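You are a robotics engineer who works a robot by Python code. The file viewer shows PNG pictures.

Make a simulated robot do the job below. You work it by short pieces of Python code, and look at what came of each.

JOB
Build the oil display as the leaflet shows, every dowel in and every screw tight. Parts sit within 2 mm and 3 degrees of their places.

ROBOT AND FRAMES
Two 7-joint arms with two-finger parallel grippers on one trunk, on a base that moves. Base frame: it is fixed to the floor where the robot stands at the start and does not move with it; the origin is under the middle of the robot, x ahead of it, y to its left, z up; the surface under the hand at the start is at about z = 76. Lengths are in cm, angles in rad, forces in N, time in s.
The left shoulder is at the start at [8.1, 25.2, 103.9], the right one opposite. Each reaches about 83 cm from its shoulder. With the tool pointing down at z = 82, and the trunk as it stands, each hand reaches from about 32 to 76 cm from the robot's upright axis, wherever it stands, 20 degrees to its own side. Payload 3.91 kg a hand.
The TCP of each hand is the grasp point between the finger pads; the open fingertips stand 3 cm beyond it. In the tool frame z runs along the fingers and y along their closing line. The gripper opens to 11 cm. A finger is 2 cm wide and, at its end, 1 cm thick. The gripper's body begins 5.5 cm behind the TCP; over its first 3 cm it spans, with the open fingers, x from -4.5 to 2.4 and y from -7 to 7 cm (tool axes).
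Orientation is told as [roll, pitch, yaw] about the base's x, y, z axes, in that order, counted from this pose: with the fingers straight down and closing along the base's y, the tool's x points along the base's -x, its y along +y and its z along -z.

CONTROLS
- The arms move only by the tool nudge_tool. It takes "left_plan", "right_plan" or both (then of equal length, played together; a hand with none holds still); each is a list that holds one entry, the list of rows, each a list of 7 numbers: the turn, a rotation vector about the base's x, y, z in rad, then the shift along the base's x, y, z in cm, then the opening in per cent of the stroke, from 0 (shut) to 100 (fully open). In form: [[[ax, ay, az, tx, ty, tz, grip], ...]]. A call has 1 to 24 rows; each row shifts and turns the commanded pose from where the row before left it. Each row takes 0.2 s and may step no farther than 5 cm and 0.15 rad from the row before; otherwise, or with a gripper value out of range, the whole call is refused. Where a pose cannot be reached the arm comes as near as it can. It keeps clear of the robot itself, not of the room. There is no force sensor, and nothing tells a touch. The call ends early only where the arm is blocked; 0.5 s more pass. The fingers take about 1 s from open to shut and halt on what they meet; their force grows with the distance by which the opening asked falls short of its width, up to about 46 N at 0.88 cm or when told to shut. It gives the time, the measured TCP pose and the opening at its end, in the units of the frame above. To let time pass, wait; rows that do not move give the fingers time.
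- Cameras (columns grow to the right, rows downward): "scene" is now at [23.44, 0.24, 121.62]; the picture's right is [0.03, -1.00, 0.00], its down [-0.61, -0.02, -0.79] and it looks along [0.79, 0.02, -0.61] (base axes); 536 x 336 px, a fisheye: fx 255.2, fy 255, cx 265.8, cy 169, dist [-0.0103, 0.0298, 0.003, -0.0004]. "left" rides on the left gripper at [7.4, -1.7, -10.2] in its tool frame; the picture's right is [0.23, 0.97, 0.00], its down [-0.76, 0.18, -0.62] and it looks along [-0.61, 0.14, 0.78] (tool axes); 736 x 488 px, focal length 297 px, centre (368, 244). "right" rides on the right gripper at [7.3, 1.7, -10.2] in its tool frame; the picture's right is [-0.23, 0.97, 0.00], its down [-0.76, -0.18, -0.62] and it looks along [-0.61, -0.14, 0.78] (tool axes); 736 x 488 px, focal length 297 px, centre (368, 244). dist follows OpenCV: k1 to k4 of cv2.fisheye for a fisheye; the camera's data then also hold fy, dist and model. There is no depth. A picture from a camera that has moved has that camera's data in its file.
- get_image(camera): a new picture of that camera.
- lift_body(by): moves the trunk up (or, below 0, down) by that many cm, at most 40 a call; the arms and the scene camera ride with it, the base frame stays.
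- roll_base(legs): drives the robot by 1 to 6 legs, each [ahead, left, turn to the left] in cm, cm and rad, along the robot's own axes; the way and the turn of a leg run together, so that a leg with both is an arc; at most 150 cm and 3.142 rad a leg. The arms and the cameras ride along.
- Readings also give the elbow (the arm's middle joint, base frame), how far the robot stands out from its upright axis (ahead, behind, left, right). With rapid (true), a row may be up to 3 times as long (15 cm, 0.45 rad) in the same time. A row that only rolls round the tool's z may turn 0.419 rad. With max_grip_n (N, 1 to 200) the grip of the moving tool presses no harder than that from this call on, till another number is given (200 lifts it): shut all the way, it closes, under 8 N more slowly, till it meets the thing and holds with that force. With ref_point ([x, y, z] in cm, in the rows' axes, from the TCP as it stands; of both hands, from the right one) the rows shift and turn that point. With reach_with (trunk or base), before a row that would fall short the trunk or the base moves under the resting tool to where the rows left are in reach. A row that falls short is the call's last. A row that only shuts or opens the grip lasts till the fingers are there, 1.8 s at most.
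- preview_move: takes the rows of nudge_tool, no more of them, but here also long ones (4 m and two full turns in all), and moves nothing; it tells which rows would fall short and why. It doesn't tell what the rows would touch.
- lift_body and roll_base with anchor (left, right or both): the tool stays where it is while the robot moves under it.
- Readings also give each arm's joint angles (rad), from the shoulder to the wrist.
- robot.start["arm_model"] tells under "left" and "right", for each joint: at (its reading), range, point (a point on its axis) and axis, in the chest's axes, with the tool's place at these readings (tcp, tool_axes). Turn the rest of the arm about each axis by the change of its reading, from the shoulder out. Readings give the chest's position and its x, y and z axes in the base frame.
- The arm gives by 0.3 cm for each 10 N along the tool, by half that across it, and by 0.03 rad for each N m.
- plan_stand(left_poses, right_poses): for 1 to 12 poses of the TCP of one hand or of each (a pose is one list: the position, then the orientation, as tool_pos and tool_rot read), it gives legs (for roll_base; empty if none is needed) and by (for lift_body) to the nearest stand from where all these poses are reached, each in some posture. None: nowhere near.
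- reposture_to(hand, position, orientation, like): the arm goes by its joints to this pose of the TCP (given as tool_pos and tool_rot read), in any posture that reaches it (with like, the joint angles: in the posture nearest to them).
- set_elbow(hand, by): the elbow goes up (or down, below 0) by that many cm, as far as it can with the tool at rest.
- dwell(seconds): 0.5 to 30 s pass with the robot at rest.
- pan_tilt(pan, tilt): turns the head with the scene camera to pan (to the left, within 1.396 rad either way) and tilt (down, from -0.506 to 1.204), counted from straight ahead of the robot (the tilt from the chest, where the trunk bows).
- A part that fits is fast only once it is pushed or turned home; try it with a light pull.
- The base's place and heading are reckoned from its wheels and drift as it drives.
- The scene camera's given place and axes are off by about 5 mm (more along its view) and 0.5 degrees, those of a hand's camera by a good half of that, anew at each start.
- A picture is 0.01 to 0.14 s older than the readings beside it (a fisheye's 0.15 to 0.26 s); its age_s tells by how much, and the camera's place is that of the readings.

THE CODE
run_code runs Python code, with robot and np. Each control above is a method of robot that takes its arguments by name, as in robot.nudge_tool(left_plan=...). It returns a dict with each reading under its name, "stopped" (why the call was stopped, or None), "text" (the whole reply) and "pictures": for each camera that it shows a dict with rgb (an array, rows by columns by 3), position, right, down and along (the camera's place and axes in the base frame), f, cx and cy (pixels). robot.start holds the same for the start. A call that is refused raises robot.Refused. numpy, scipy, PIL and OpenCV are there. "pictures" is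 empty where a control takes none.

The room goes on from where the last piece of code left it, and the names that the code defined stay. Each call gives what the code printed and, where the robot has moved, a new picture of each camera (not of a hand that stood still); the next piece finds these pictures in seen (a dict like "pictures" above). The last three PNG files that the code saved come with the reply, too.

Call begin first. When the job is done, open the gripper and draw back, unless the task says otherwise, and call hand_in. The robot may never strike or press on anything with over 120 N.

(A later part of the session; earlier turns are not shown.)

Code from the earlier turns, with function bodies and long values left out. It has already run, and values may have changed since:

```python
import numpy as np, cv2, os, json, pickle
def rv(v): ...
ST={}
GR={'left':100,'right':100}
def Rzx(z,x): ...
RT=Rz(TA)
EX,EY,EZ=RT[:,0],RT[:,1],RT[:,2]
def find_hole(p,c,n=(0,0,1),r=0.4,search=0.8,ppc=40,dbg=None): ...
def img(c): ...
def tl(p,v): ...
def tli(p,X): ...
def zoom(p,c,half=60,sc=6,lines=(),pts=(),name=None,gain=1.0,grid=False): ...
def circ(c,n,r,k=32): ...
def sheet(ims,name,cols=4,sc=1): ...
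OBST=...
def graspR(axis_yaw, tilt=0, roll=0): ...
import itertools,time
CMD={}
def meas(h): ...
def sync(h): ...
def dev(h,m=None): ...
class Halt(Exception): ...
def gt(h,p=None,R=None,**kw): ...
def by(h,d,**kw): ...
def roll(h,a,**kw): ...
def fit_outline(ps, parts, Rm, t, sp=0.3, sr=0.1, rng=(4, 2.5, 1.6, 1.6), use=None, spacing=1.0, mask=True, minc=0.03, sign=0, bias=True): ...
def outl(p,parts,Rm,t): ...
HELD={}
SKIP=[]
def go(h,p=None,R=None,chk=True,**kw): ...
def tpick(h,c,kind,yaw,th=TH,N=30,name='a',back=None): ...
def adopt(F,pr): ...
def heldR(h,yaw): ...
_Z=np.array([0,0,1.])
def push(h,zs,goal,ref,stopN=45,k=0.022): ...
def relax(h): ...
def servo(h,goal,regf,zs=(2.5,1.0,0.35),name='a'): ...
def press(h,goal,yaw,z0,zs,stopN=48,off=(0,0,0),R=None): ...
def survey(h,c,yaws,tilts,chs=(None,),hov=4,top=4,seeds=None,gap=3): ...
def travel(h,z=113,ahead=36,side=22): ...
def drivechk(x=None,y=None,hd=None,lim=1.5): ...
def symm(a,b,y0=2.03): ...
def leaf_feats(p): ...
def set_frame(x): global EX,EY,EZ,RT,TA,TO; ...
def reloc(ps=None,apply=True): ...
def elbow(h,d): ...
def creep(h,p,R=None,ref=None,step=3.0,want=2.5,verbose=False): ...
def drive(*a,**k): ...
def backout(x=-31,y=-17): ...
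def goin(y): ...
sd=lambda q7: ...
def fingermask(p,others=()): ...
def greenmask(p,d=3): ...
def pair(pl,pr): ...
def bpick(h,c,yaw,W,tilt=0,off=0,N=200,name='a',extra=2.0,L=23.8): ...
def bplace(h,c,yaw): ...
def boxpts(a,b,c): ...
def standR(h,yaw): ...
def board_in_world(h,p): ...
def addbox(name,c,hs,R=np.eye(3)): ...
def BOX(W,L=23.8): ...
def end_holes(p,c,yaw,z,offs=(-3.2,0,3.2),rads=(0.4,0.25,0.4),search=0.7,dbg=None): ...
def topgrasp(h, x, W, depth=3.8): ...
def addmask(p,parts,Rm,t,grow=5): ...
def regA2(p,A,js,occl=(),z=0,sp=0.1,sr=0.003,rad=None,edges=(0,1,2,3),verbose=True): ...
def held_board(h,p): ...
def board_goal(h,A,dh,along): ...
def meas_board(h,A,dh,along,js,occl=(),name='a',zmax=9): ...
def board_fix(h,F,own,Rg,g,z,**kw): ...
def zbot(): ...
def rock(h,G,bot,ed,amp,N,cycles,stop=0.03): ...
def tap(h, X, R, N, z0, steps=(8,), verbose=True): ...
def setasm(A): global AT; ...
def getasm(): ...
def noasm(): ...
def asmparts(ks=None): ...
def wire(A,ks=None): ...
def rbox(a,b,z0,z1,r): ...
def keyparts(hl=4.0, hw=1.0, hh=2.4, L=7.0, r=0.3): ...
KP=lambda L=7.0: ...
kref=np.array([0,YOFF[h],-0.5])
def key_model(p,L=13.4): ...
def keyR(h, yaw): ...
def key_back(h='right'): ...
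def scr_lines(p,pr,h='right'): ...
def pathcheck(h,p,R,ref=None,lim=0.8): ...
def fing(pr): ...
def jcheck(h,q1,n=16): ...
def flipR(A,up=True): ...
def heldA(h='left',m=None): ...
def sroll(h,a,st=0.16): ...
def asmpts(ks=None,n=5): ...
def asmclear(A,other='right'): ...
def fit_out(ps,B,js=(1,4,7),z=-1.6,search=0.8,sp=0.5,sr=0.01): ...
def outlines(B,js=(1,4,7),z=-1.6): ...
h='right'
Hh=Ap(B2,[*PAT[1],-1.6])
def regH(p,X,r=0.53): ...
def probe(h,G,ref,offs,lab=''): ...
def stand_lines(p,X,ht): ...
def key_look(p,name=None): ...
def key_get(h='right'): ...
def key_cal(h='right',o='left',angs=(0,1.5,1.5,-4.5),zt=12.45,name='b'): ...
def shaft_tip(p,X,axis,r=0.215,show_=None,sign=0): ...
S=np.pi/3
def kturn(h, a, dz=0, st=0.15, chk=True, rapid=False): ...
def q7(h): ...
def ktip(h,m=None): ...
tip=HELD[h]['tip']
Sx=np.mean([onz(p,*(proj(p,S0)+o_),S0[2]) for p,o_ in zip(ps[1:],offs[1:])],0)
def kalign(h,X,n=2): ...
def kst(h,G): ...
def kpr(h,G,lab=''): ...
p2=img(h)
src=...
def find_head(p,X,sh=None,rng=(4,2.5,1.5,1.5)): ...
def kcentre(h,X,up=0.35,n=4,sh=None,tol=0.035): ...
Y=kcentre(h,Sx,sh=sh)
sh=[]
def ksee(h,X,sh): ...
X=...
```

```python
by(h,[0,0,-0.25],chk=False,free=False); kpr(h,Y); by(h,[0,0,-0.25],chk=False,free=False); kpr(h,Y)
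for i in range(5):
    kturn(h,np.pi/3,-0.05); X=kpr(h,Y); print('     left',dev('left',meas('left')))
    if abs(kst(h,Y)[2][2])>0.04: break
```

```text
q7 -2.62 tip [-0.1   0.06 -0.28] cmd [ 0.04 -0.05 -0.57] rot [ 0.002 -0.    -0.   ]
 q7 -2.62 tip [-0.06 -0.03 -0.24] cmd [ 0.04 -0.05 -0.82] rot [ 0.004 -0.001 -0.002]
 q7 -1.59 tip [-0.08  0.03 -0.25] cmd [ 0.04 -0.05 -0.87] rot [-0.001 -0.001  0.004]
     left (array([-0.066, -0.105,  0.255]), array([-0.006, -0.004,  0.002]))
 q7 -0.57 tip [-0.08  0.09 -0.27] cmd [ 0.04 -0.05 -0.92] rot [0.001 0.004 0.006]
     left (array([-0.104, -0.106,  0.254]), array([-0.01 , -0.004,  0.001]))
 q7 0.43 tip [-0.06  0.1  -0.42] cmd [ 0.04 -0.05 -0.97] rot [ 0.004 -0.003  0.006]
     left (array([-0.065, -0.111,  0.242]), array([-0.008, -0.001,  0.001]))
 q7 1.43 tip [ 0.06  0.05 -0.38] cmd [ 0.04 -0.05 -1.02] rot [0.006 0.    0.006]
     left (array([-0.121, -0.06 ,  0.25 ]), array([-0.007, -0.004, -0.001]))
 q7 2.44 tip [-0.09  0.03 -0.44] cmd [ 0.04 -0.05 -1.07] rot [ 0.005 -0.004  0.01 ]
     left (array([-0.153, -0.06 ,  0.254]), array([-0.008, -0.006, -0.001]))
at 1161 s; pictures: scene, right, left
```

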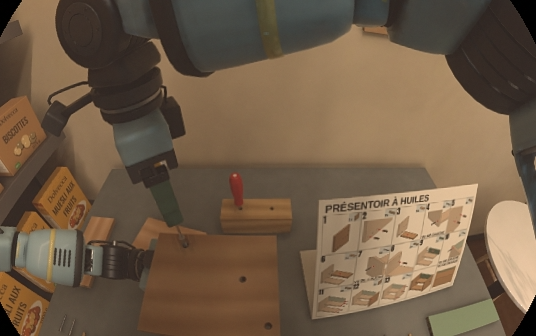

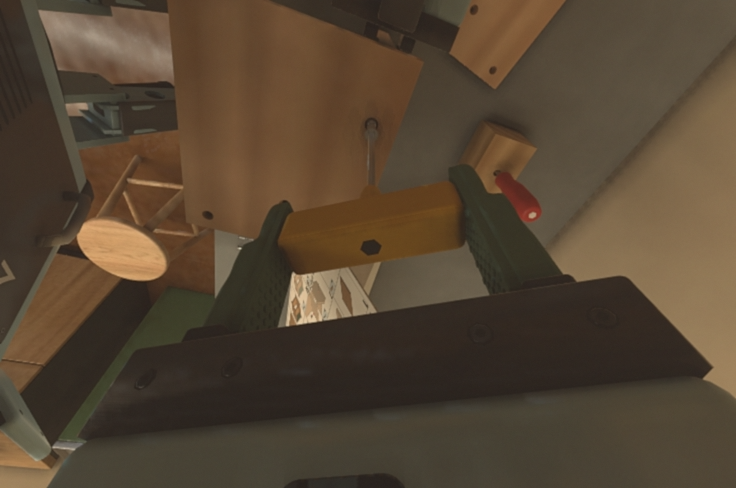

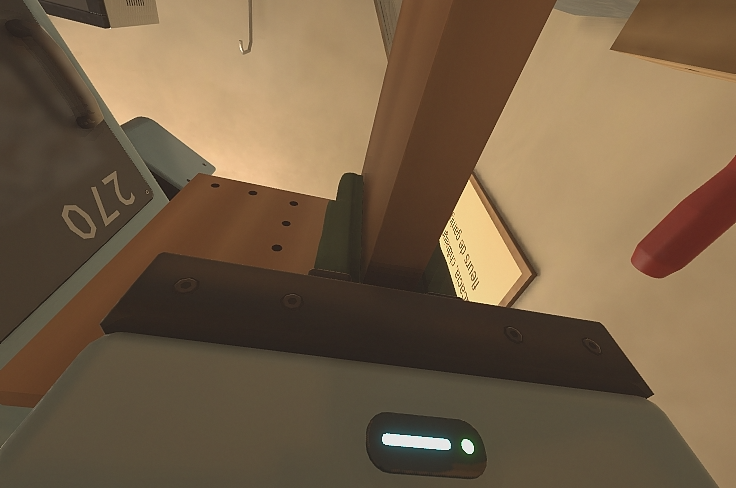

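```python
src='''
SD=0.26
def kcmd(h): return CMD[h][0]+CMD[h][1]@HELD[h]['tip']
def kz(h,z): go(h,CMD[h][0]+[0,0,z-kcmd(h)[2]],chk=False,free=False,step=0.6)
def kcentre(h,X,up=0.35,n=4,sh=None,tol=0.045,log=None):
    for i in range(n):
        p=img(h); Y,k,md=find_head(p,X,sh); e=Y+[0,0,up]-tl(p,HELD[h]['tip'])
        if log is not None: log.append((round(float(np.linalg.norm(e[:2])),2),k))
        if np.linalg.norm(e[:2])>0.7: print('head lost',e); raise Halt()
        if np.linalg.norm(e[:2])<tol and abs(e[2])<0.2: break
        go(h,CMD[h][0]+e*[0.9,0.9,0.7],chk=False,free=False)
    return Y
def kseat(h,X,sh=None):
    log=[]
    for tr in range(6):
        Y=kcentre(h,X,sh=sh,log=log); kz(h,X[2]-0.2); kz(h,X[2]-0.5); z=np.mean([ktip(h)[2]])-X[2]
        for j in range(3):
            if z<-0.13: break
            kturn(h,0.13); z=ktip(h)[2]-X[2]
        log.append('z%.2f'%z)
        if z<-0.13: return Y,log
        kz(h,X[2]+0.35); X=Y
        if q7(h)>-1.9: kturn(h,-np.pi/3)
    print('no seat',log); raise Halt()
def kback(h,K):
    kz(h,K['head'][2]+0.45); n=int(np.floor((q7(h)+2.85)/(np.pi/3)/0.975)); kturn(h,-n*np.pi/3,st=0.3)
def kdrive(h,K,chunk,press=0.55,tq=0.03,log=None):
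    # turn until the last joint's end; gives True when the torque limit is met
    kz(h,K['head'][2]-SD-press); T0=[]
    while True:
        a=min(chunk,(2.7-q7(h))/0.975); 
        if a<0.25 and a<chunk: return False
        if a<chunk: a=np.floor(a/(np.pi/12))*np.pi/12
        if a<0.2: return False
        dz=-0.3*a/2/np.pi; kturn(h,a,dz); K['turn']+=a; m=meas(h); X=ktip(h,m); e=dev(h,m)[1][2]
        zp=K['head'][2]+dz; K['head']=np.r_[K['head'][:2],zp+0.5*(X[2]+SD-zp)]
        if log is not None: log.append('%.2f/%.3f'%(X[2]+SD-K['face'],e))
        if e>tq: return True
def stroke(h,K,chunk=2.7,sh=None,**kw):
    t=time.time(); kback(h,K); Y,lg=kseat(h,K['head'],sh); K['head']=np.r_[Y[:2],K['head'][2]]; l2=[]
    r=kdrive(h,K,chunk,log=l2,**kw); print('stroke',lg,l2,'turns %.1f'%(K['turn']/2/np.pi),'q7 %.2f'%q7(h),'%ds'%(time.time()-t)); return r
'''
open('h28.py','w').write(src); exec(src)
K=dict(head=np.r_[Y[:2],ktip(h)[2]+SD],face=Hh[2],turn=5.24); print(K['head'][2]-Hh[2]); sh=[]
for i in range(2): stroke(h,K,sh=sh)
sheet(sh,'a')
```

```text
2.7166725298139767
stroke [(0.12, 49), (0.03, 49), 'z-0.22'] ['2.58/0.013', '2.41/0.012'] turns 1.7 q7 2.62 26s
stroke [(0.1, 49), (0.02, 49), 'z-0.36'] ['2.24/0.014', '2.22/0.018', '2.08/0.018'] turns 2.5 q7 2.69 28s
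at 1193 s; pictures: scene, right, left, a.png
```

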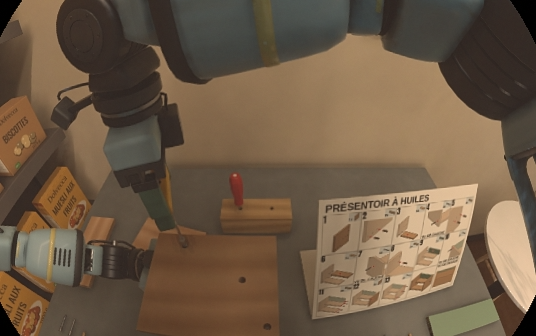

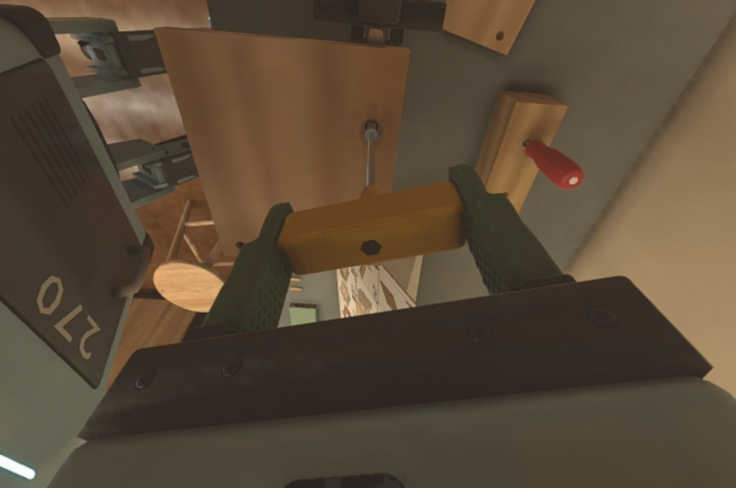

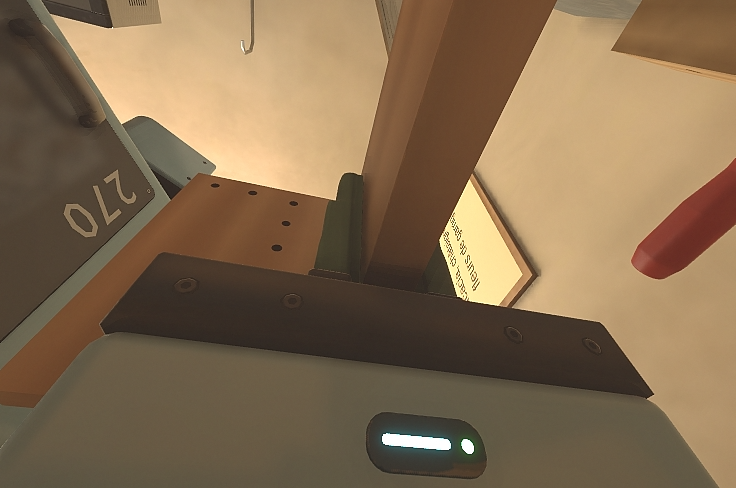

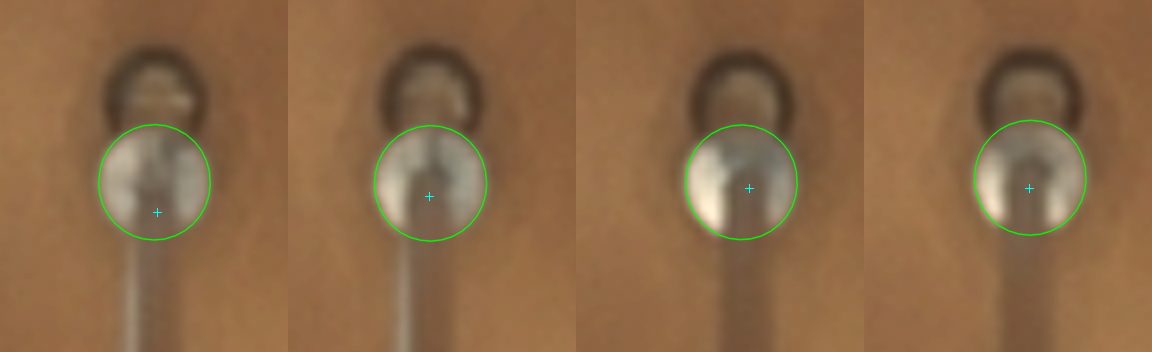

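```python
sh=[]
for i in range(3):
    r=stroke(h,K,sh=sh,tq=0.05); print('   left',[np.round(x,3) for x in dev('left',meas('left'))],ST['left_finger_gap'],ST['right_finger_gap'])
    if r: break
sheet(sh,'a')
```

```text
stroke [(0.03, 49), 'z-0.25'] ['2.07/0.024', '1.88/0.023'] turns 3.3 q7 2.52 25s
   left [array([-0.104,  0.05 ,  0.27 ]), array([-0.008, -0.004, -0.011])] 1.6 7.56
stroke [(0.03, 49), (0.11, 46), (0.04, 49), 'z-0.31'] ['1.76/0.033', '1.64/0.031'] turns 4.2 q7 2.67 30s
   left [array([-0.154, -0.039,  0.291]), array([-0.007, -0.004, -0.011])] 1.6 7.56
stroke [(0.05, 49), (0.06, 49), (0.03, 49), 'z-0.15'] ['1.60/0.035', '1.53/0.033'] turns 5.0 q7 2.62 36s
   left [array([-0.143,  0.022,  0.227]), array([-0.008, -0.007, -0.014])] 1.6 7.56
at 1240 s; pictures: scene, right, left, a.png
```

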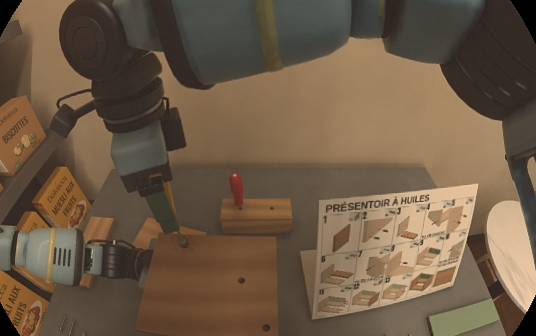

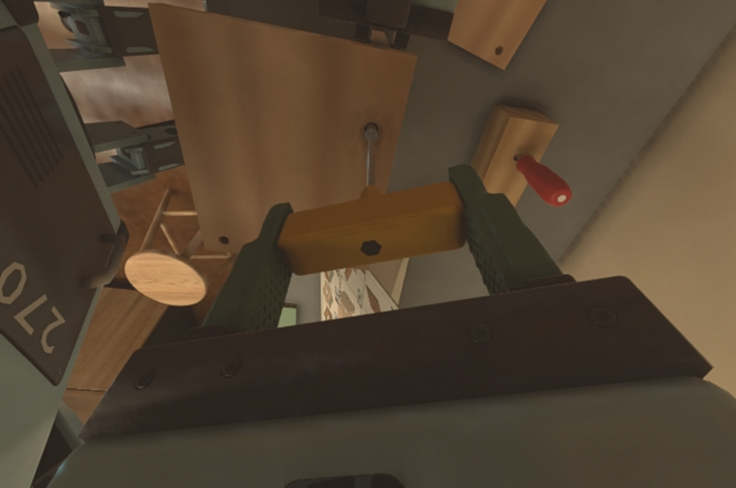

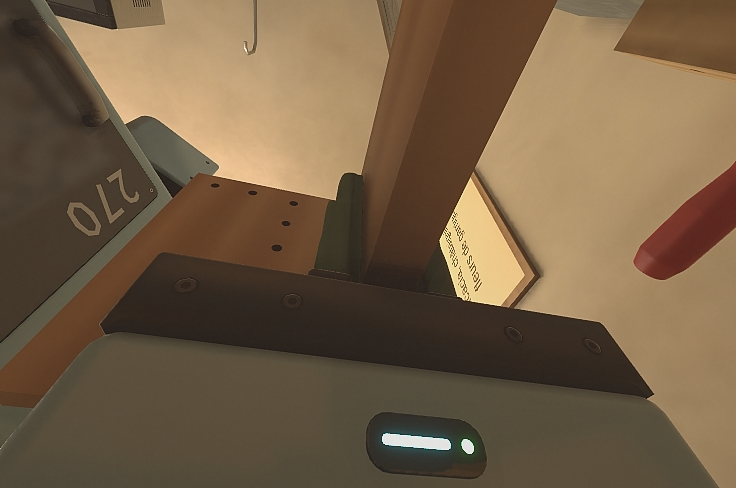

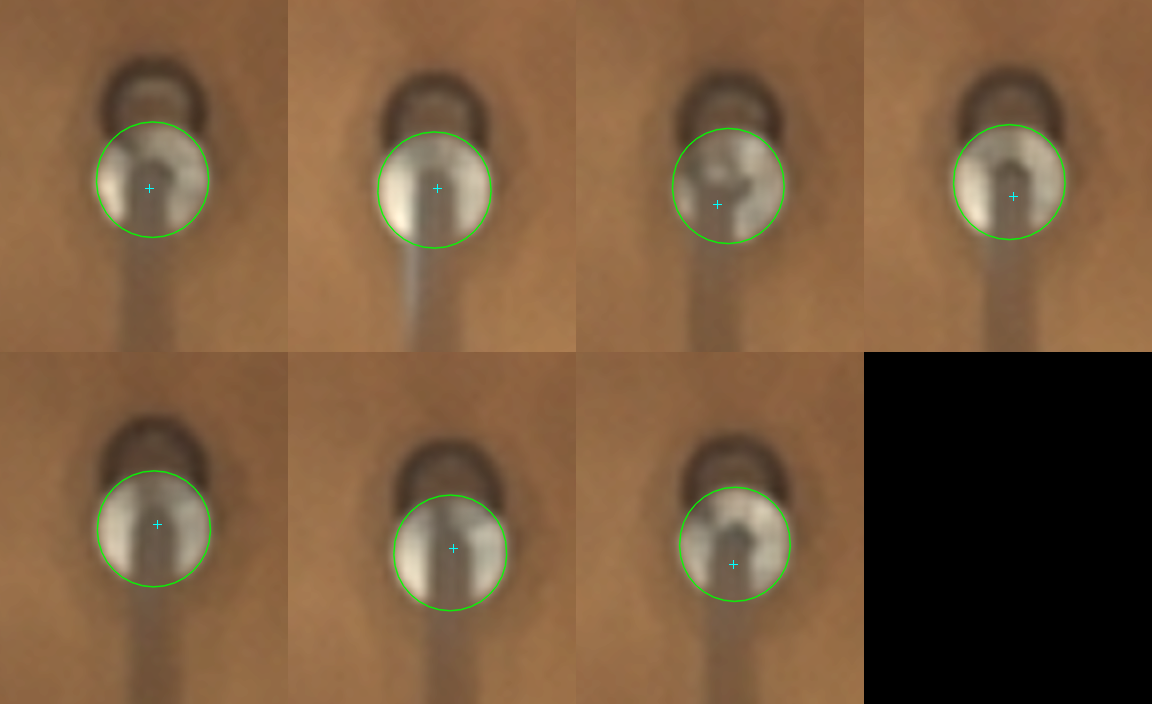

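```python
def kslip(h):
    p=img(h); k=find_hole(p,tl(p,kref),p['tR'][:,2],r=0.38,search=0.6); Rm,t=key_model(p)
    F=fit_outline([p],KP()[:1],Rm,k['X'],sp=0.05,sr=0.03,rng=(4,2,1.6)); return (tli(p,k['X'])-HELD[h]['top']).round(2),F['x'][3:6].round(3)
sh=[]
for i in range(3):
    r=stroke(h,K,sh=sh,tq=0.07); print('   left',[np.round(x,3) for x in dev('left',meas('left'))],ST['left_finger_gap'],ST['right_finger_gap'],kslip(h))
    if r: break
sheet(sh,'a')
```

```text
stroke [(0.11, 49), (0.1, 49), (0.4, 43), (0.23, 49), 'z-0.15'] ['1.63/0.026', '1.48/0.034'] turns 5.8 q7 2.45 42s
   left [array([-0.215, -0.171,  0.304]), array([-0.009, -0.006, -0.007])] 1.6 7.56 (array([-0.03, -0.  , -0.  ]), array([ 0.07 ,  0.007, -0.001]))
no seat [(0.11, 49), (0.07, 49), (0.09, 49), (0.45, 45), 'z-0.06', (0.1, 49), (0.1, 49), (0.08, 49), (0.08, 46), 'z0.20', (0.09, 49), (0.12, 48), (0.11, 49), (0.12, 48), 'z-0.07', (0.08, 49), (0.06, 49), (0.09, 49), (0.07, 49), 'z-0.08', (0.07, 49), (0.07, 49), (0.07, 49), (0.07, 49), 'z-0.04', (0.07, 49), (0.07, 49), (0.07, 49), (0.1, 49), 'z0.00']
Traceback (most recent call last):
  File "code157", line 6, in <module>
    r=stroke(h,K,sh=sh,tq=0.07); print('   left',[np.round(x,3) for x in dev('left',meas('left'))],ST['left_finger_gap'],ST['right_finger_gap'],kslip(h))
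Halt
at 1302 s; pictures: scene, right, left
```

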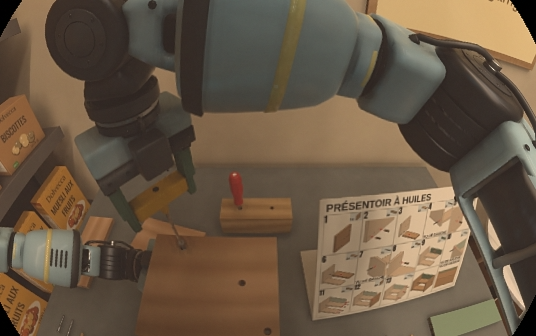

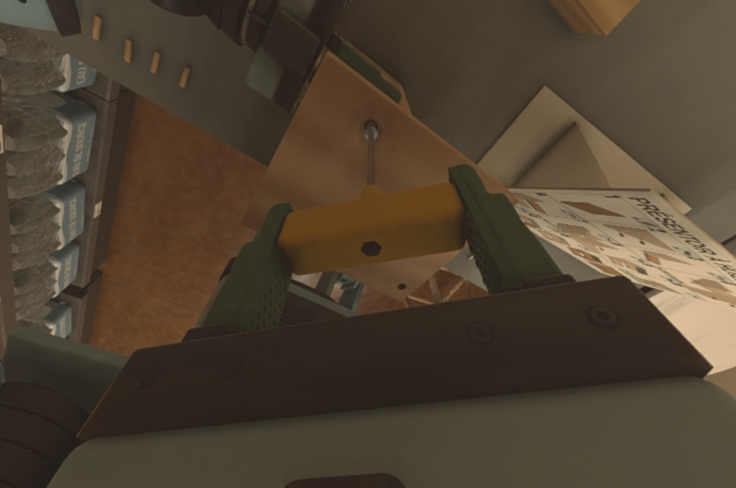

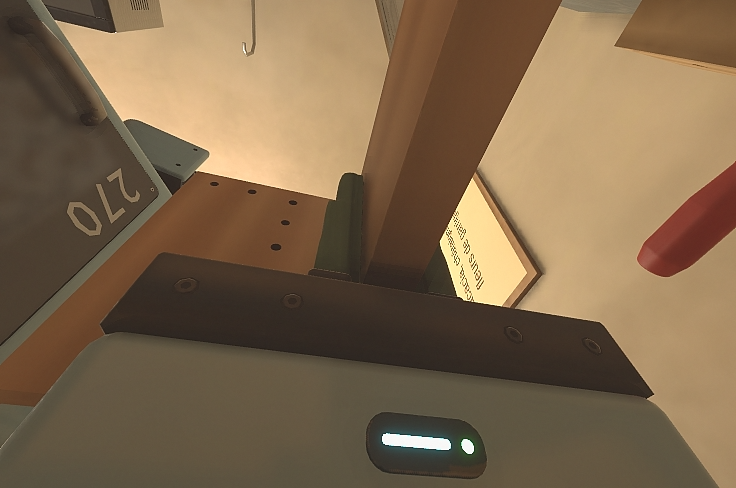

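```python
kpr(h,K['head']); sheet(sh[:12],'b',cols=6,sc=0.7)
kz(h,K['head'][2]+1.0); kpr(h,K['head']); kz(h,K['head'][2]+2.5); kpr(h,K['head']); p=img(h); print(kslip(h))
ps=img('scene')
sheet([zoom(p,K['head'],(25,36),9,[circ(K['head'],EZ,0.52),circ(np.r_[K['head'][:2],K['face']],EZ,0.53)],pts=[tl(p,HELD[h]['tip'])],gain=1.6),zoom(ps,[180,238],(25,36),9,gain=1.3)],'a')
```

```text
q7 -2.35 tip [-0.53 -0.02 -0.04] cmd [-1.01 -0.1   0.35] rot [ 0.001 -0.029  0.021]
 q7 -2.35 tip [-0.49 -0.16  0.14] cmd [-1.01 -0.1   1.  ] rot [-0.005 -0.028  0.012]
 q7 -2.36 tip [-1.16 -0.14  1.83] cmd [-1.01 -0.1   2.5 ] rot [-0.004 -0.002  0.015]
(array([-0.06, -0.01,  0.  ]), array([ 0.065,  0.017, -0.005]))
at 1304 s; pictures: scene, right, left, b.png, a.png
```

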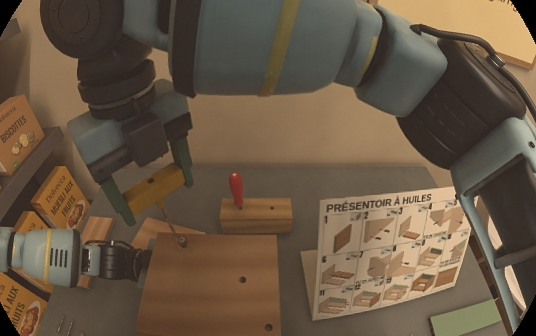

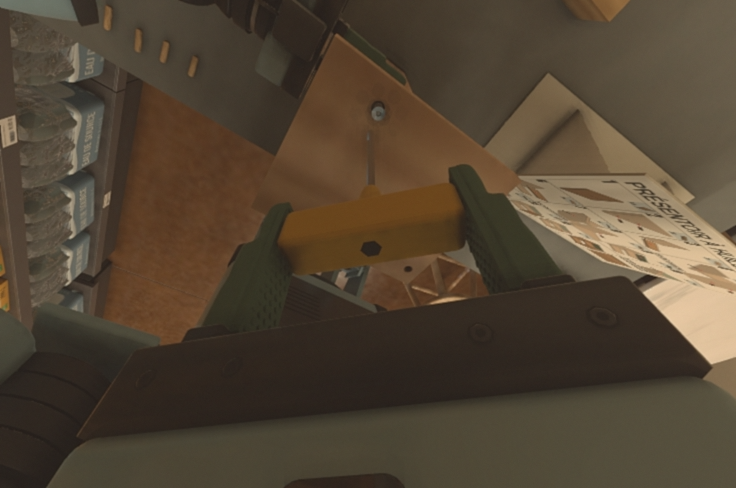

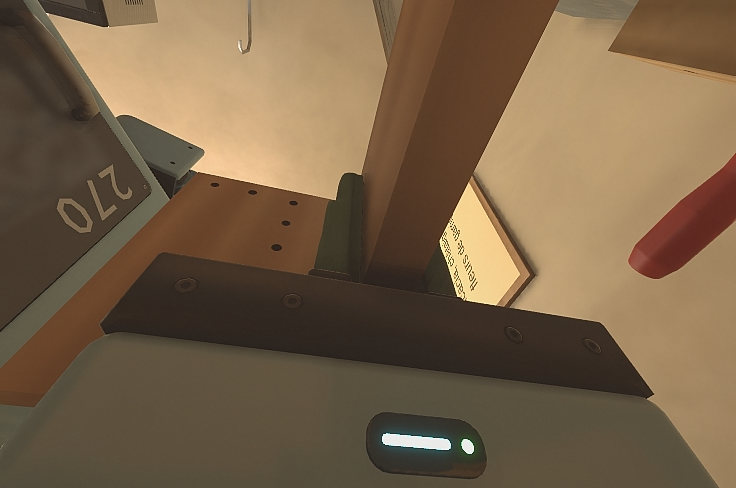

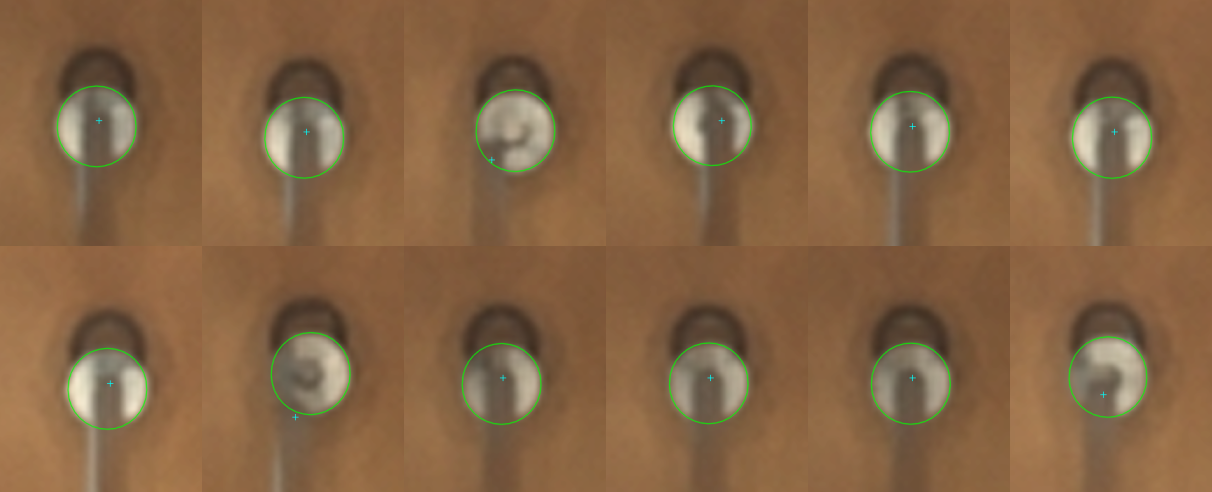

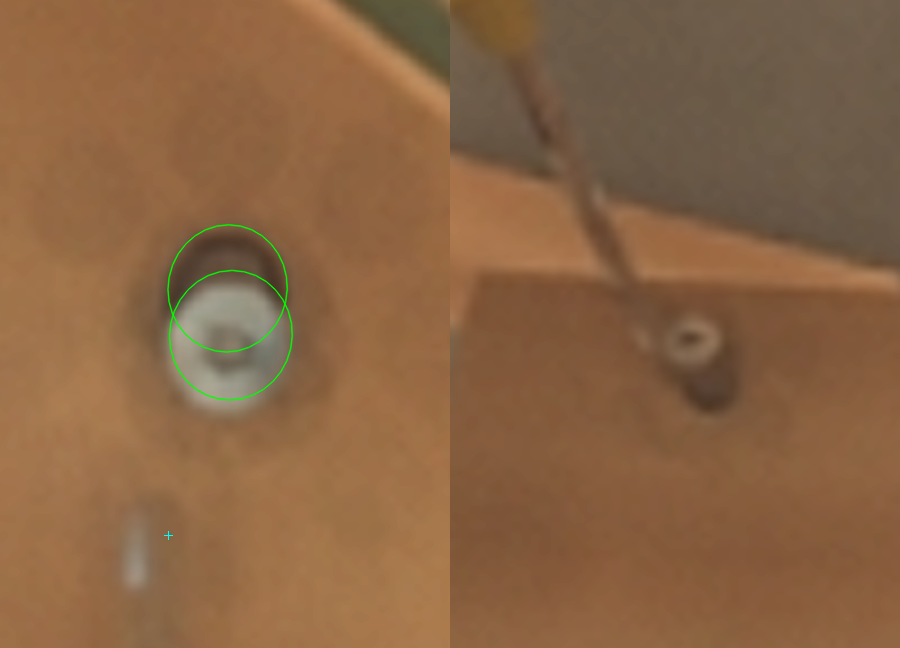

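```python
print(dev(h,meas(h))); sync(h); by(h,[0,0,2],free=False); print(dev(h,meas(h)))
for st in (0.3,0.3,0.15):
    kturn(h,4.19,st=0.15); e1=dev(h,meas(h)); kturn(h,-4.19,st=st); print(st,e1,dev(h,meas(h)))
r=robot.nudge_tool(right_plan=[[[0,0,0,0,0,0.0,GR[h]]]]); print(r['text'])
```

```text
(array([-0.177,  0.004, -0.668]), array([-0.004, -0.002,  0.015]))
(array([ 0.144, -0.075, -0.081]), array([ 0.   ,  0.001, -0.   ]))
0.3 (array([ 0.127, -0.073, -0.107]), array([-0.003,  0.008,  0.004])) (array([ 0.168, -0.057, -0.197]), array([0.002, 0.005, 0.005]))
0.3 (array([ 0.074, -0.082, -0.157]), array([-0.003,  0.004,  0.005])) (array([ 0.083, -0.006, -0.107]), array([-0.   ,  0.001,  0.005]))
0.15 (array([ 0.083,  0.002, -0.079]), array([-0.003,  0.006,  0.006])) (array([ 0.087,  0.043, -0.079]), array([0.001, 0.001, 0.001]))
time: 1336.9
left_tool_pos: [80.81, 2.5, 92.12]
left_tool_rot: [-2.764, -1.561, 0.797]
left_finger_gap: 1.6
left_joint angles: [1.676, 0.965, -2.166, 1.838, 0.476, 0.833, 0.487]
left_elbow: [84.18, 42.33, 112.71]
right_tool_pos: [79.63, 2.46, 119.31]
right_tool_rot: [-0.014, -0.004, -2.714]
right_finger_gap: 7.56
right_joint angles: [2.279, -0.152, -1.375, 1.372, 1.909, -1.761, -2.395]
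right_elbow: [65.73, -24.1, 131.16]
right joints allow a turn about the tool's z of: [4.014, -0.524]
trunk travel left (down, up): [-45.1, 6.4]
robot x, y, heading: [40.92, 5.47, -0.417]
stands out: [45.7, 28.0, 59.0, 31.5]
chest position: [43.29, 4.43, 120.21]
chest axes: [[0.8573, -0.3805, -0.3467], [0.4056, 0.914, -0.0001], [0.3169, -0.1406, 0.938]]
head pan, tilt: [0.002, 0.752]
at 1337 s; pictures: scene, right, left
```

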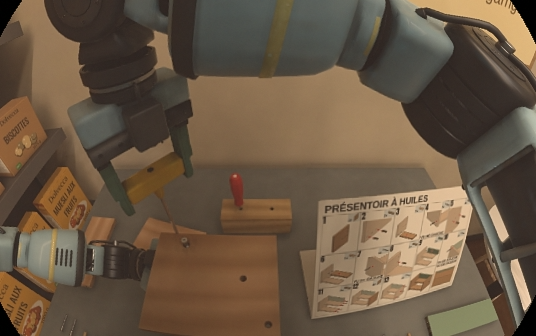

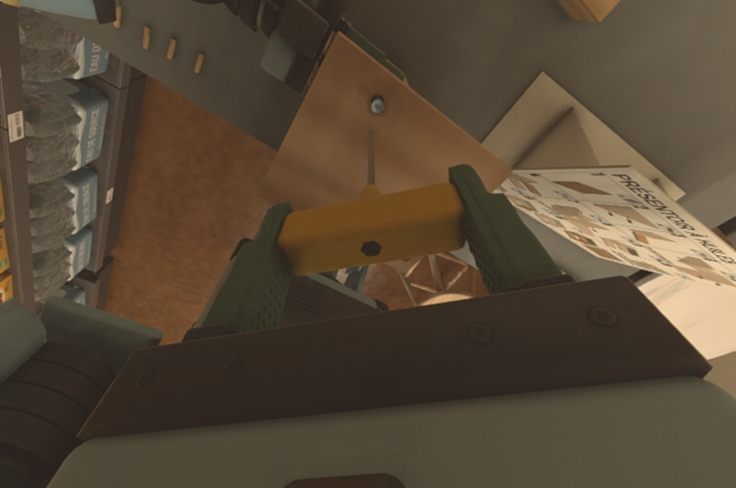

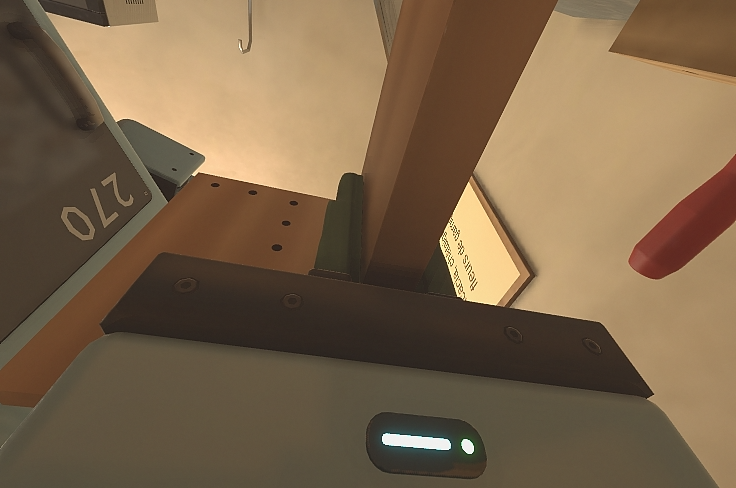

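```python
sync(h); kturn(h,-0.6-q7(h),st=0.3); SKIP[:]=[]; OBST.pop('screw')
by(h,[0,0,2]); gt(h,[42,2,108],keyR(h,1.57),ref=HELD[h]['tip']); gt(h,[44,0.5,102],graspR(1.57))
old=HELD[h]['tip'].copy(); key_cal(angs=(0,2*S,-4*S)); roll(h,2*S); print(old,HELD[h])
gt(h,[42,2,108],keyR(h,1.57),ref=HELD[h]['tip']); go(h,K['head']+[0,0,3.5],ref=HELD[h]['tip']); kturn(h,-2.65-q7(h),st=0.3); sync(h)
```

```text
tip [ 0.242  0.225 12.459 -1.21   0.082] res [ 0.48 -1.14 -0.13  0.75 -0.33  0.38] top [-0.047  0.026 -0.5  ] 0.397
[ 0.082  0.257 12.457] {'kind': 'key', 'tip': array([ 0.242,  0.225, 12.459]), 'ut': array([0.022, 0.015, 1.   ]), 'top': array([-0.047,  0.026, -0.5  ])}
at 1354 s; pictures: scene, right, b.png
```

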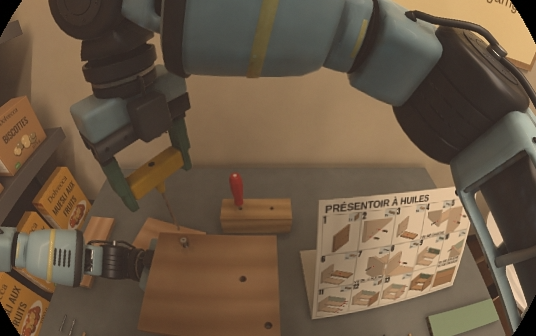

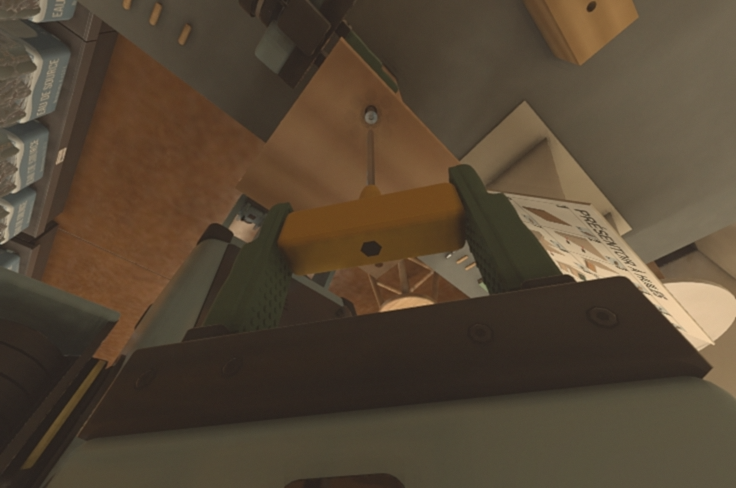

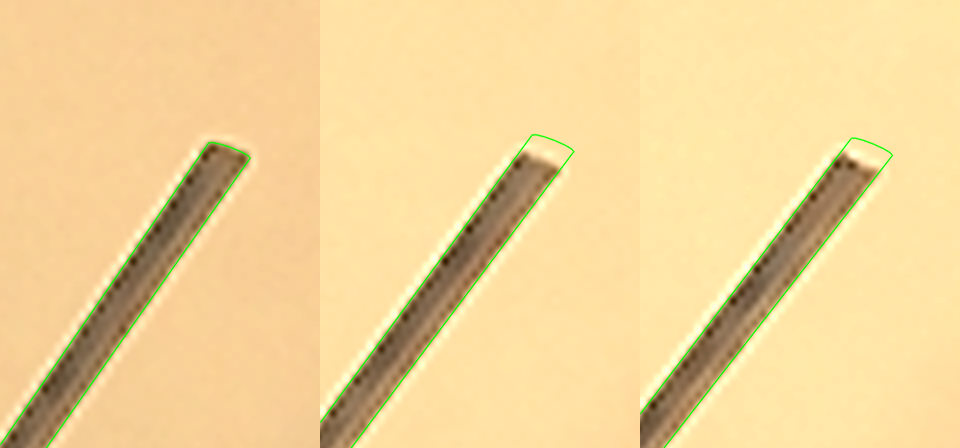

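```python
src='''
def kzm(h,z,n=2):
    # free air: bring the measured tip to height z
    for i in range(n):
        e=z-ktip(h)[2]
        if abs(e)<0.12 and i: break
        go(h,CMD[h][0]+[0,0,e],chk=False,free=False,step=0.8)
def kcentre(h,X,up=0.45,n=4,sh=None,tol=0.05,log=None):
    for i in range(n):
        p=img(h); Y,k,md=find_head(p,X,sh); e=Y+[0,0,up]-tl(p,HELD[h]['tip']); d=np.linalg.norm(e[:2])
        if log is not None: log.append(round(float(d),2))
        if d>0.9 or k<25: print('head lost',e,k); raise Halt()
        if d<tol and abs(e[2])<0.2: break
        go(h,CMD[h][0]+e*[0.85,0.85,0.8],chk=False,free=False); X=Y
    m=meas(h); CMD[h]=(CMD[h][0]+[0,0,0.7*(m[0]-CMD[h][0])[2]],rv(EZ*0.7*dev(h,m)[1][2])@CMD[h][1])
    return Y
def kout(h,K):
    # take the torque off, then lift the tip out and make sure that it is out
    e=dev(h,meas(h))[1][2]; zh=K['head'][2]; kturn(h,-(max(e,0)+0.035),zh-SD-kcmd(h)[2]); kz(h,zh+0.9)
    for i in range(4):
        if ktip(h)[2]>zh+0.4: break
        print('  stuck',kst(h,K['head'])); kturn(h,0.03*(1 if dev(h)[1][2]<0 else -1),0.2)
    else: raise Halt()
def kback(h,K):
    kout(h,K); n=int(np.floor((q7(h)+2.87)/(np.pi/3)/0.975)); kturn(h,-n*np.pi/3,st=0.3); 
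    m=meas(h); e=dev(h,m)
    if np.linalg.norm(e[0])>0.3 or np.linalg.norm(e[1])>0.012: print('  resync',e); CMD[h]=m; go(h,kcmd(h),rv(np.cross(CMD[h][1]@HELD[h]['ut'],-EZ))@CMD[h][1],ref=HELD[h]['tip'],chk=False,free=False)
def kseat(h,X,sh=None,tries=4):
    log=[]
    for tr in range(tries):
        Y=kcentre(h,X,sh=sh,log=log); kz(h,X[2]-0.15); kz(h,X[2]-0.55); z=ktip(h)[2]-X[2]
        for j in range(3):
            if z<-0.12: break
            kturn(h,0.13); z=ktip(h)[2]-X[2]
        log.append('z%.2f'%z)
        if z<-0.12: return Y,log
        X=Y; kout(h,dict(head=X))
        if q7(h)>-1.85: kturn(h,-np.pi/3)
    print('no seat',log); raise Halt()
'''
open('h28.py','a').write(src); exec(src)
HELD[h]['tip']=np.array([0.24,0.22,12.35]); sh=[]; lg=[]
X=K['head'].copy(); print(X[2]-K['face']); Y=kcentre(h,X,up=1.2,sh=sh,log=lg); Y=kcentre(h,Y,up=0.6,sh=sh,log=lg); print(lg)
for z in (0.2,0,-0.2,-0.4,-0.6,-0.8):
    kz(h,Y[2]+z); X=kpr(h,Y)
    if X[2]-z>0.35: break
ksee(h,Y,sh)
for i in range(3): kturn(h,0.35); kpr(h,Y)
sheet(sh,'a')
```

```text
1.431063179703088
[0.06, 0.05, 0.06, 0.03, 0.03, 0.05]
 q7 -2.55 tip [-0.13 -0.05  0.45] cmd [-0.01  0.1   0.2 ] rot [ 0.001  0.003 -0.001]
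 q7 -2.55 tip [-0.06 -0.    0.33] cmd [-0.01  0.1   0.  ] rot [0.004 0.002 0.001]
 q7 -2.55 tip [0.   0.01 0.42] cmd [-0.01  0.1  -0.2 ] rot [0.005 0.004 0.   ]
   seen off [-0.07 -0.05  0.42]
 q7 -2.21 tip [-0.    0.08  0.38] cmd [-0.01  0.1  -0.2 ] rot [ 0.014 -0.001  0.002]
 q7 -1.87 tip [0.04 0.12 0.37] cmd [-0.01  0.1  -0.2 ] rot [ 0.01  -0.004  0.002]
 q7 -1.51 tip [0.09 0.1  0.16] cmd [-0.01  0.1  -0.2 ] rot [ 0.007 -0.004 -0.01 ]
at 1362 s; pictures: scene, right, left, a.png
```

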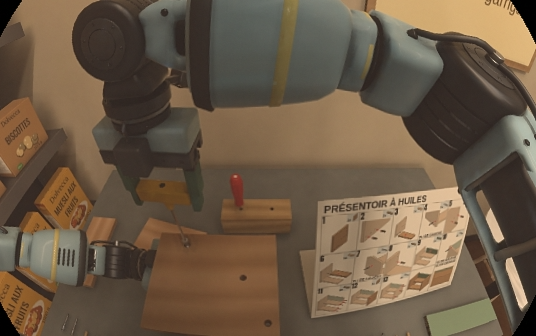

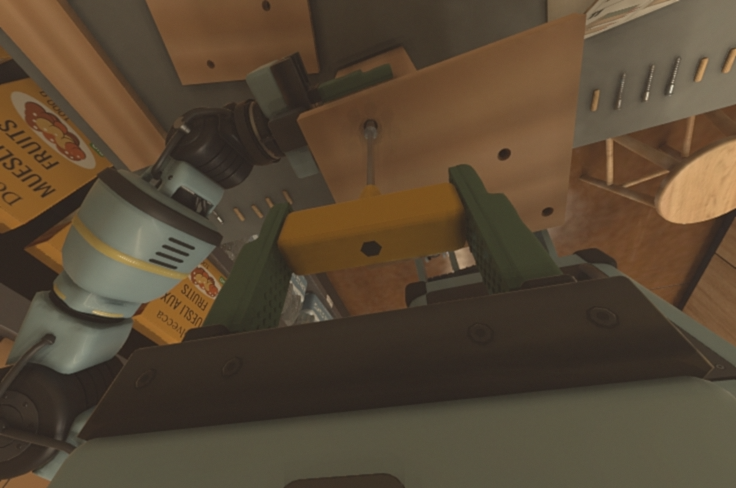

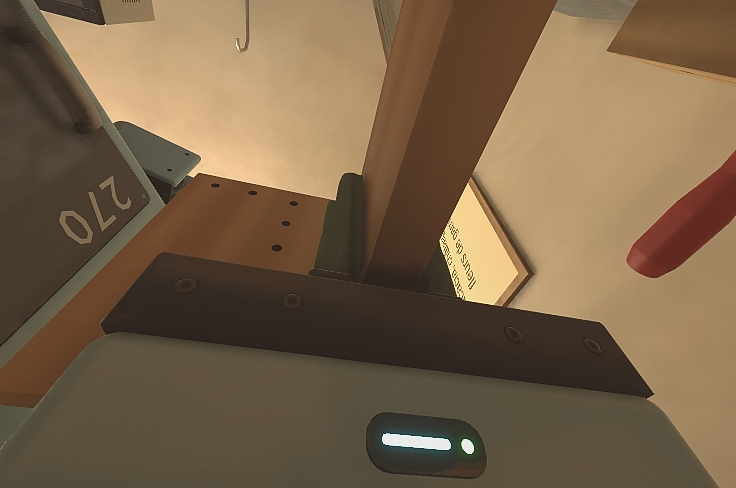

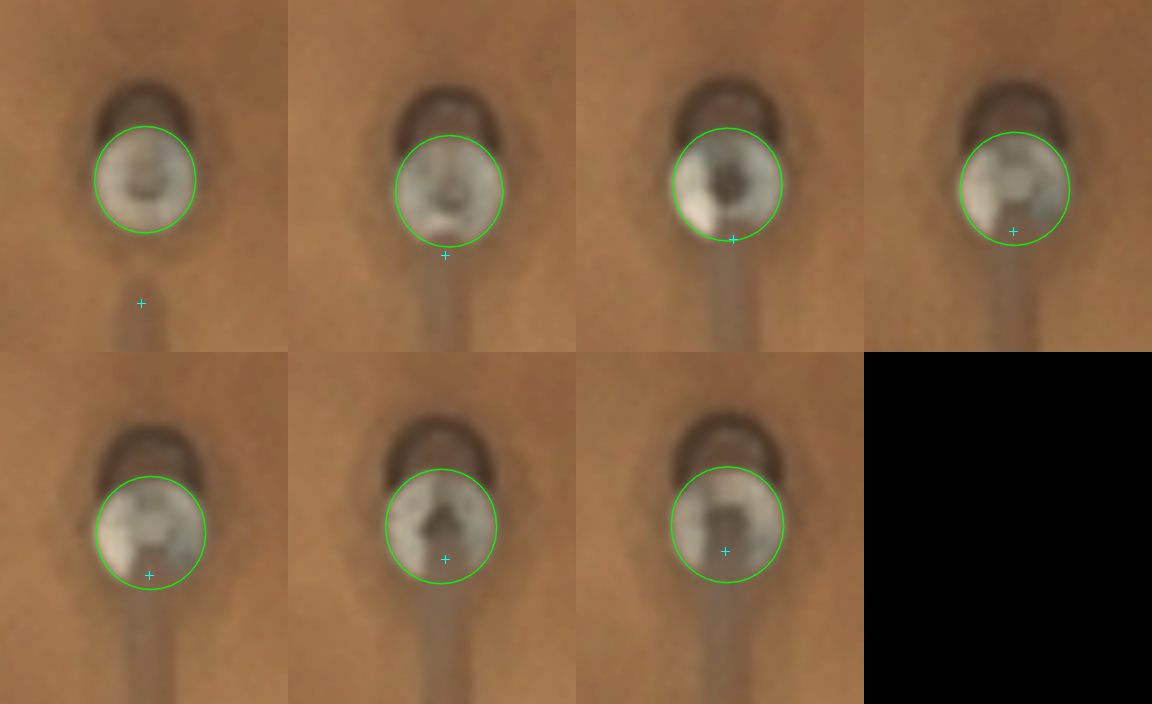

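```python
K['head']=Y+RT@[0.05,0.08,0.41]; l2=[]; kdrive(h,K,1.4,log=l2,tq=0.06); print(l2); sh=[]
for i in range(2):
    r=stroke(h,K,sh=sh,tq=0.06); print('   left',[np.round(x,3) for x in dev('left',meas('left'))],kslip(h))
    if r: break
sheet(sh,'a')
```

```text
['1.68/0.014', '1.60/0.017', '1.57/0.015']
stroke [0.18, 0.04, 'z-0.22'] ['1.44/0.024', '1.31/0.026'] turns 7.3 q7 2.67 37s
   left [array([-0.191, -0.075,  0.26 ]), array([-0.008, -0.   , -0.022])] (array([-0.,  0., -0.]), array([ 0.069,  0.004, -0.016]))
stroke [0.12, 0.13, 0.03, 'z-0.21'] ['1.26/0.032', '1.06/0.023', '1.06/0.030'] turns 8.1 q7 2.69 44s
   left [array([-0.197, -0.026,  0.241]), array([-0.008,  0.001, -0.025])] (array([0., 0., 0.]), array([ 0.072, -0.003, -0.022]))
at 1402 s; pictures: scene, right, left, a.png
```

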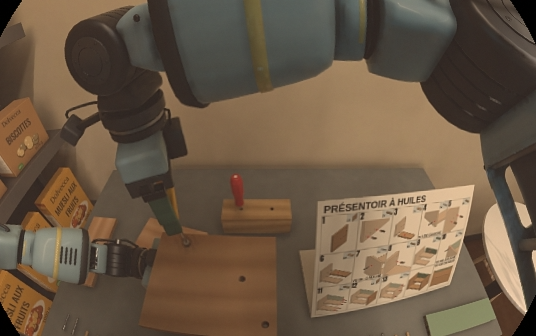

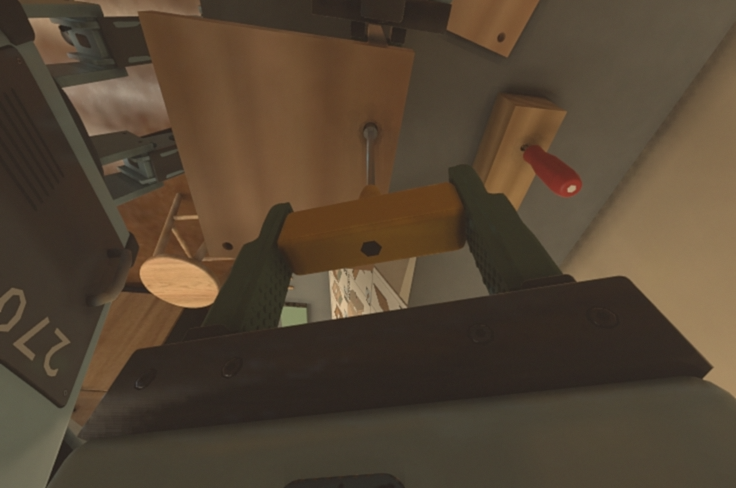

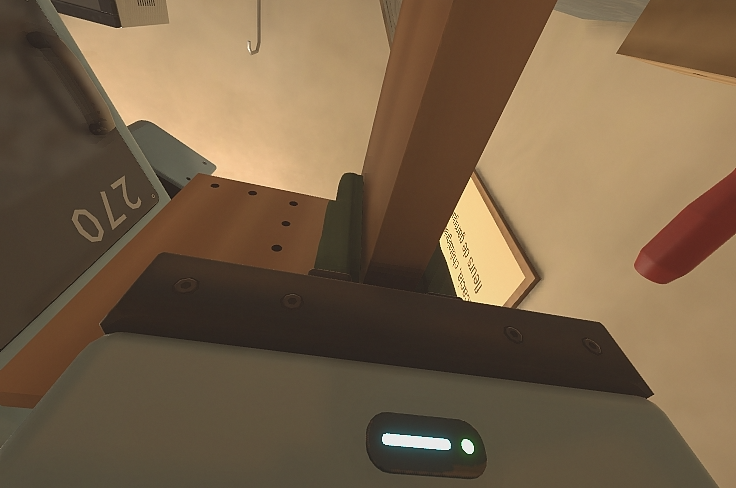

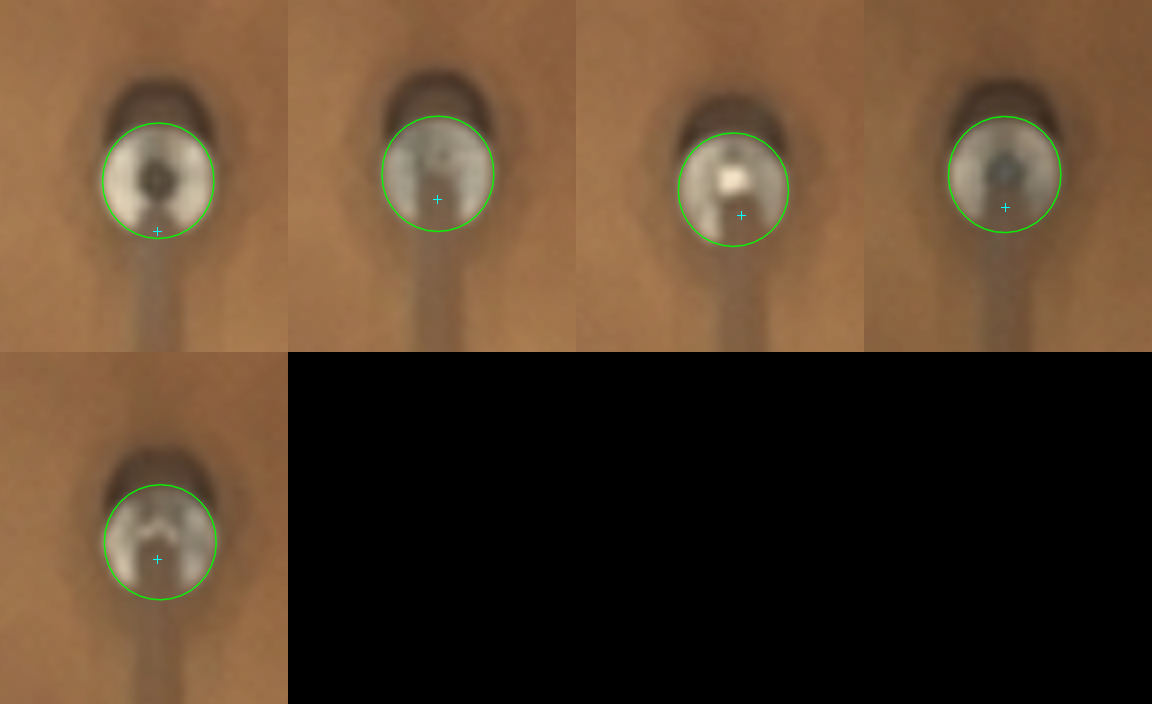

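```python
sh=[]
for i in range(3):
    r=stroke(h,K,sh=sh,tq=0.06); print('   left',[np.round(x,3) for x in dev('left',meas('left'))],kslip(h),ST['left_finger_gap'],ST['right_finger_gap'])
    if r: break
sheet(sh,'a')
```

```text
stroke [0.12, 0.07, 0.05, 'z-0.27'] ['0.94/0.033', '0.80/0.038'] turns 9.0 q7 2.70 36s
   left [array([-0.137, -0.135,  0.125]), array([-0.009, -0.   , -0.026])] (array([ 0., -0.,  0.]), array([ 0.073, -0.006, -0.023])) 1.6 7.56
stroke [0.03, 0.07, 0.04, 'z-0.26'] ['0.80/0.032', '0.70/0.027'] turns 9.8 q7 2.47 38s
   left [array([-0.112, -0.126,  0.256]), array([-0.008, -0.001, -0.026])] (array([0., 0., 0.]), array([-0.005,  0.003, -0.015])) 1.6 7.56
stroke [0.06, 0.05, 0.07, 0.05, 'z-0.09', 0.12, 0.03, 'z-0.07', 0.02, 0.06, 0.06, 0.07, 'z-0.20'] ['0.48/0.040', '0.30/0.036'] turns 10.6 q7 2.64 87s
   left [array([-0.264, -0.04 ,  0.286]), array([-0.007,  0.001, -0.033])] (array([0.01, 0.  , 0.  ]), array([-0.005, -0.   , -0.017])) 1.6 7.56
at 1461 s; pictures: scene, right, left, a.png
```

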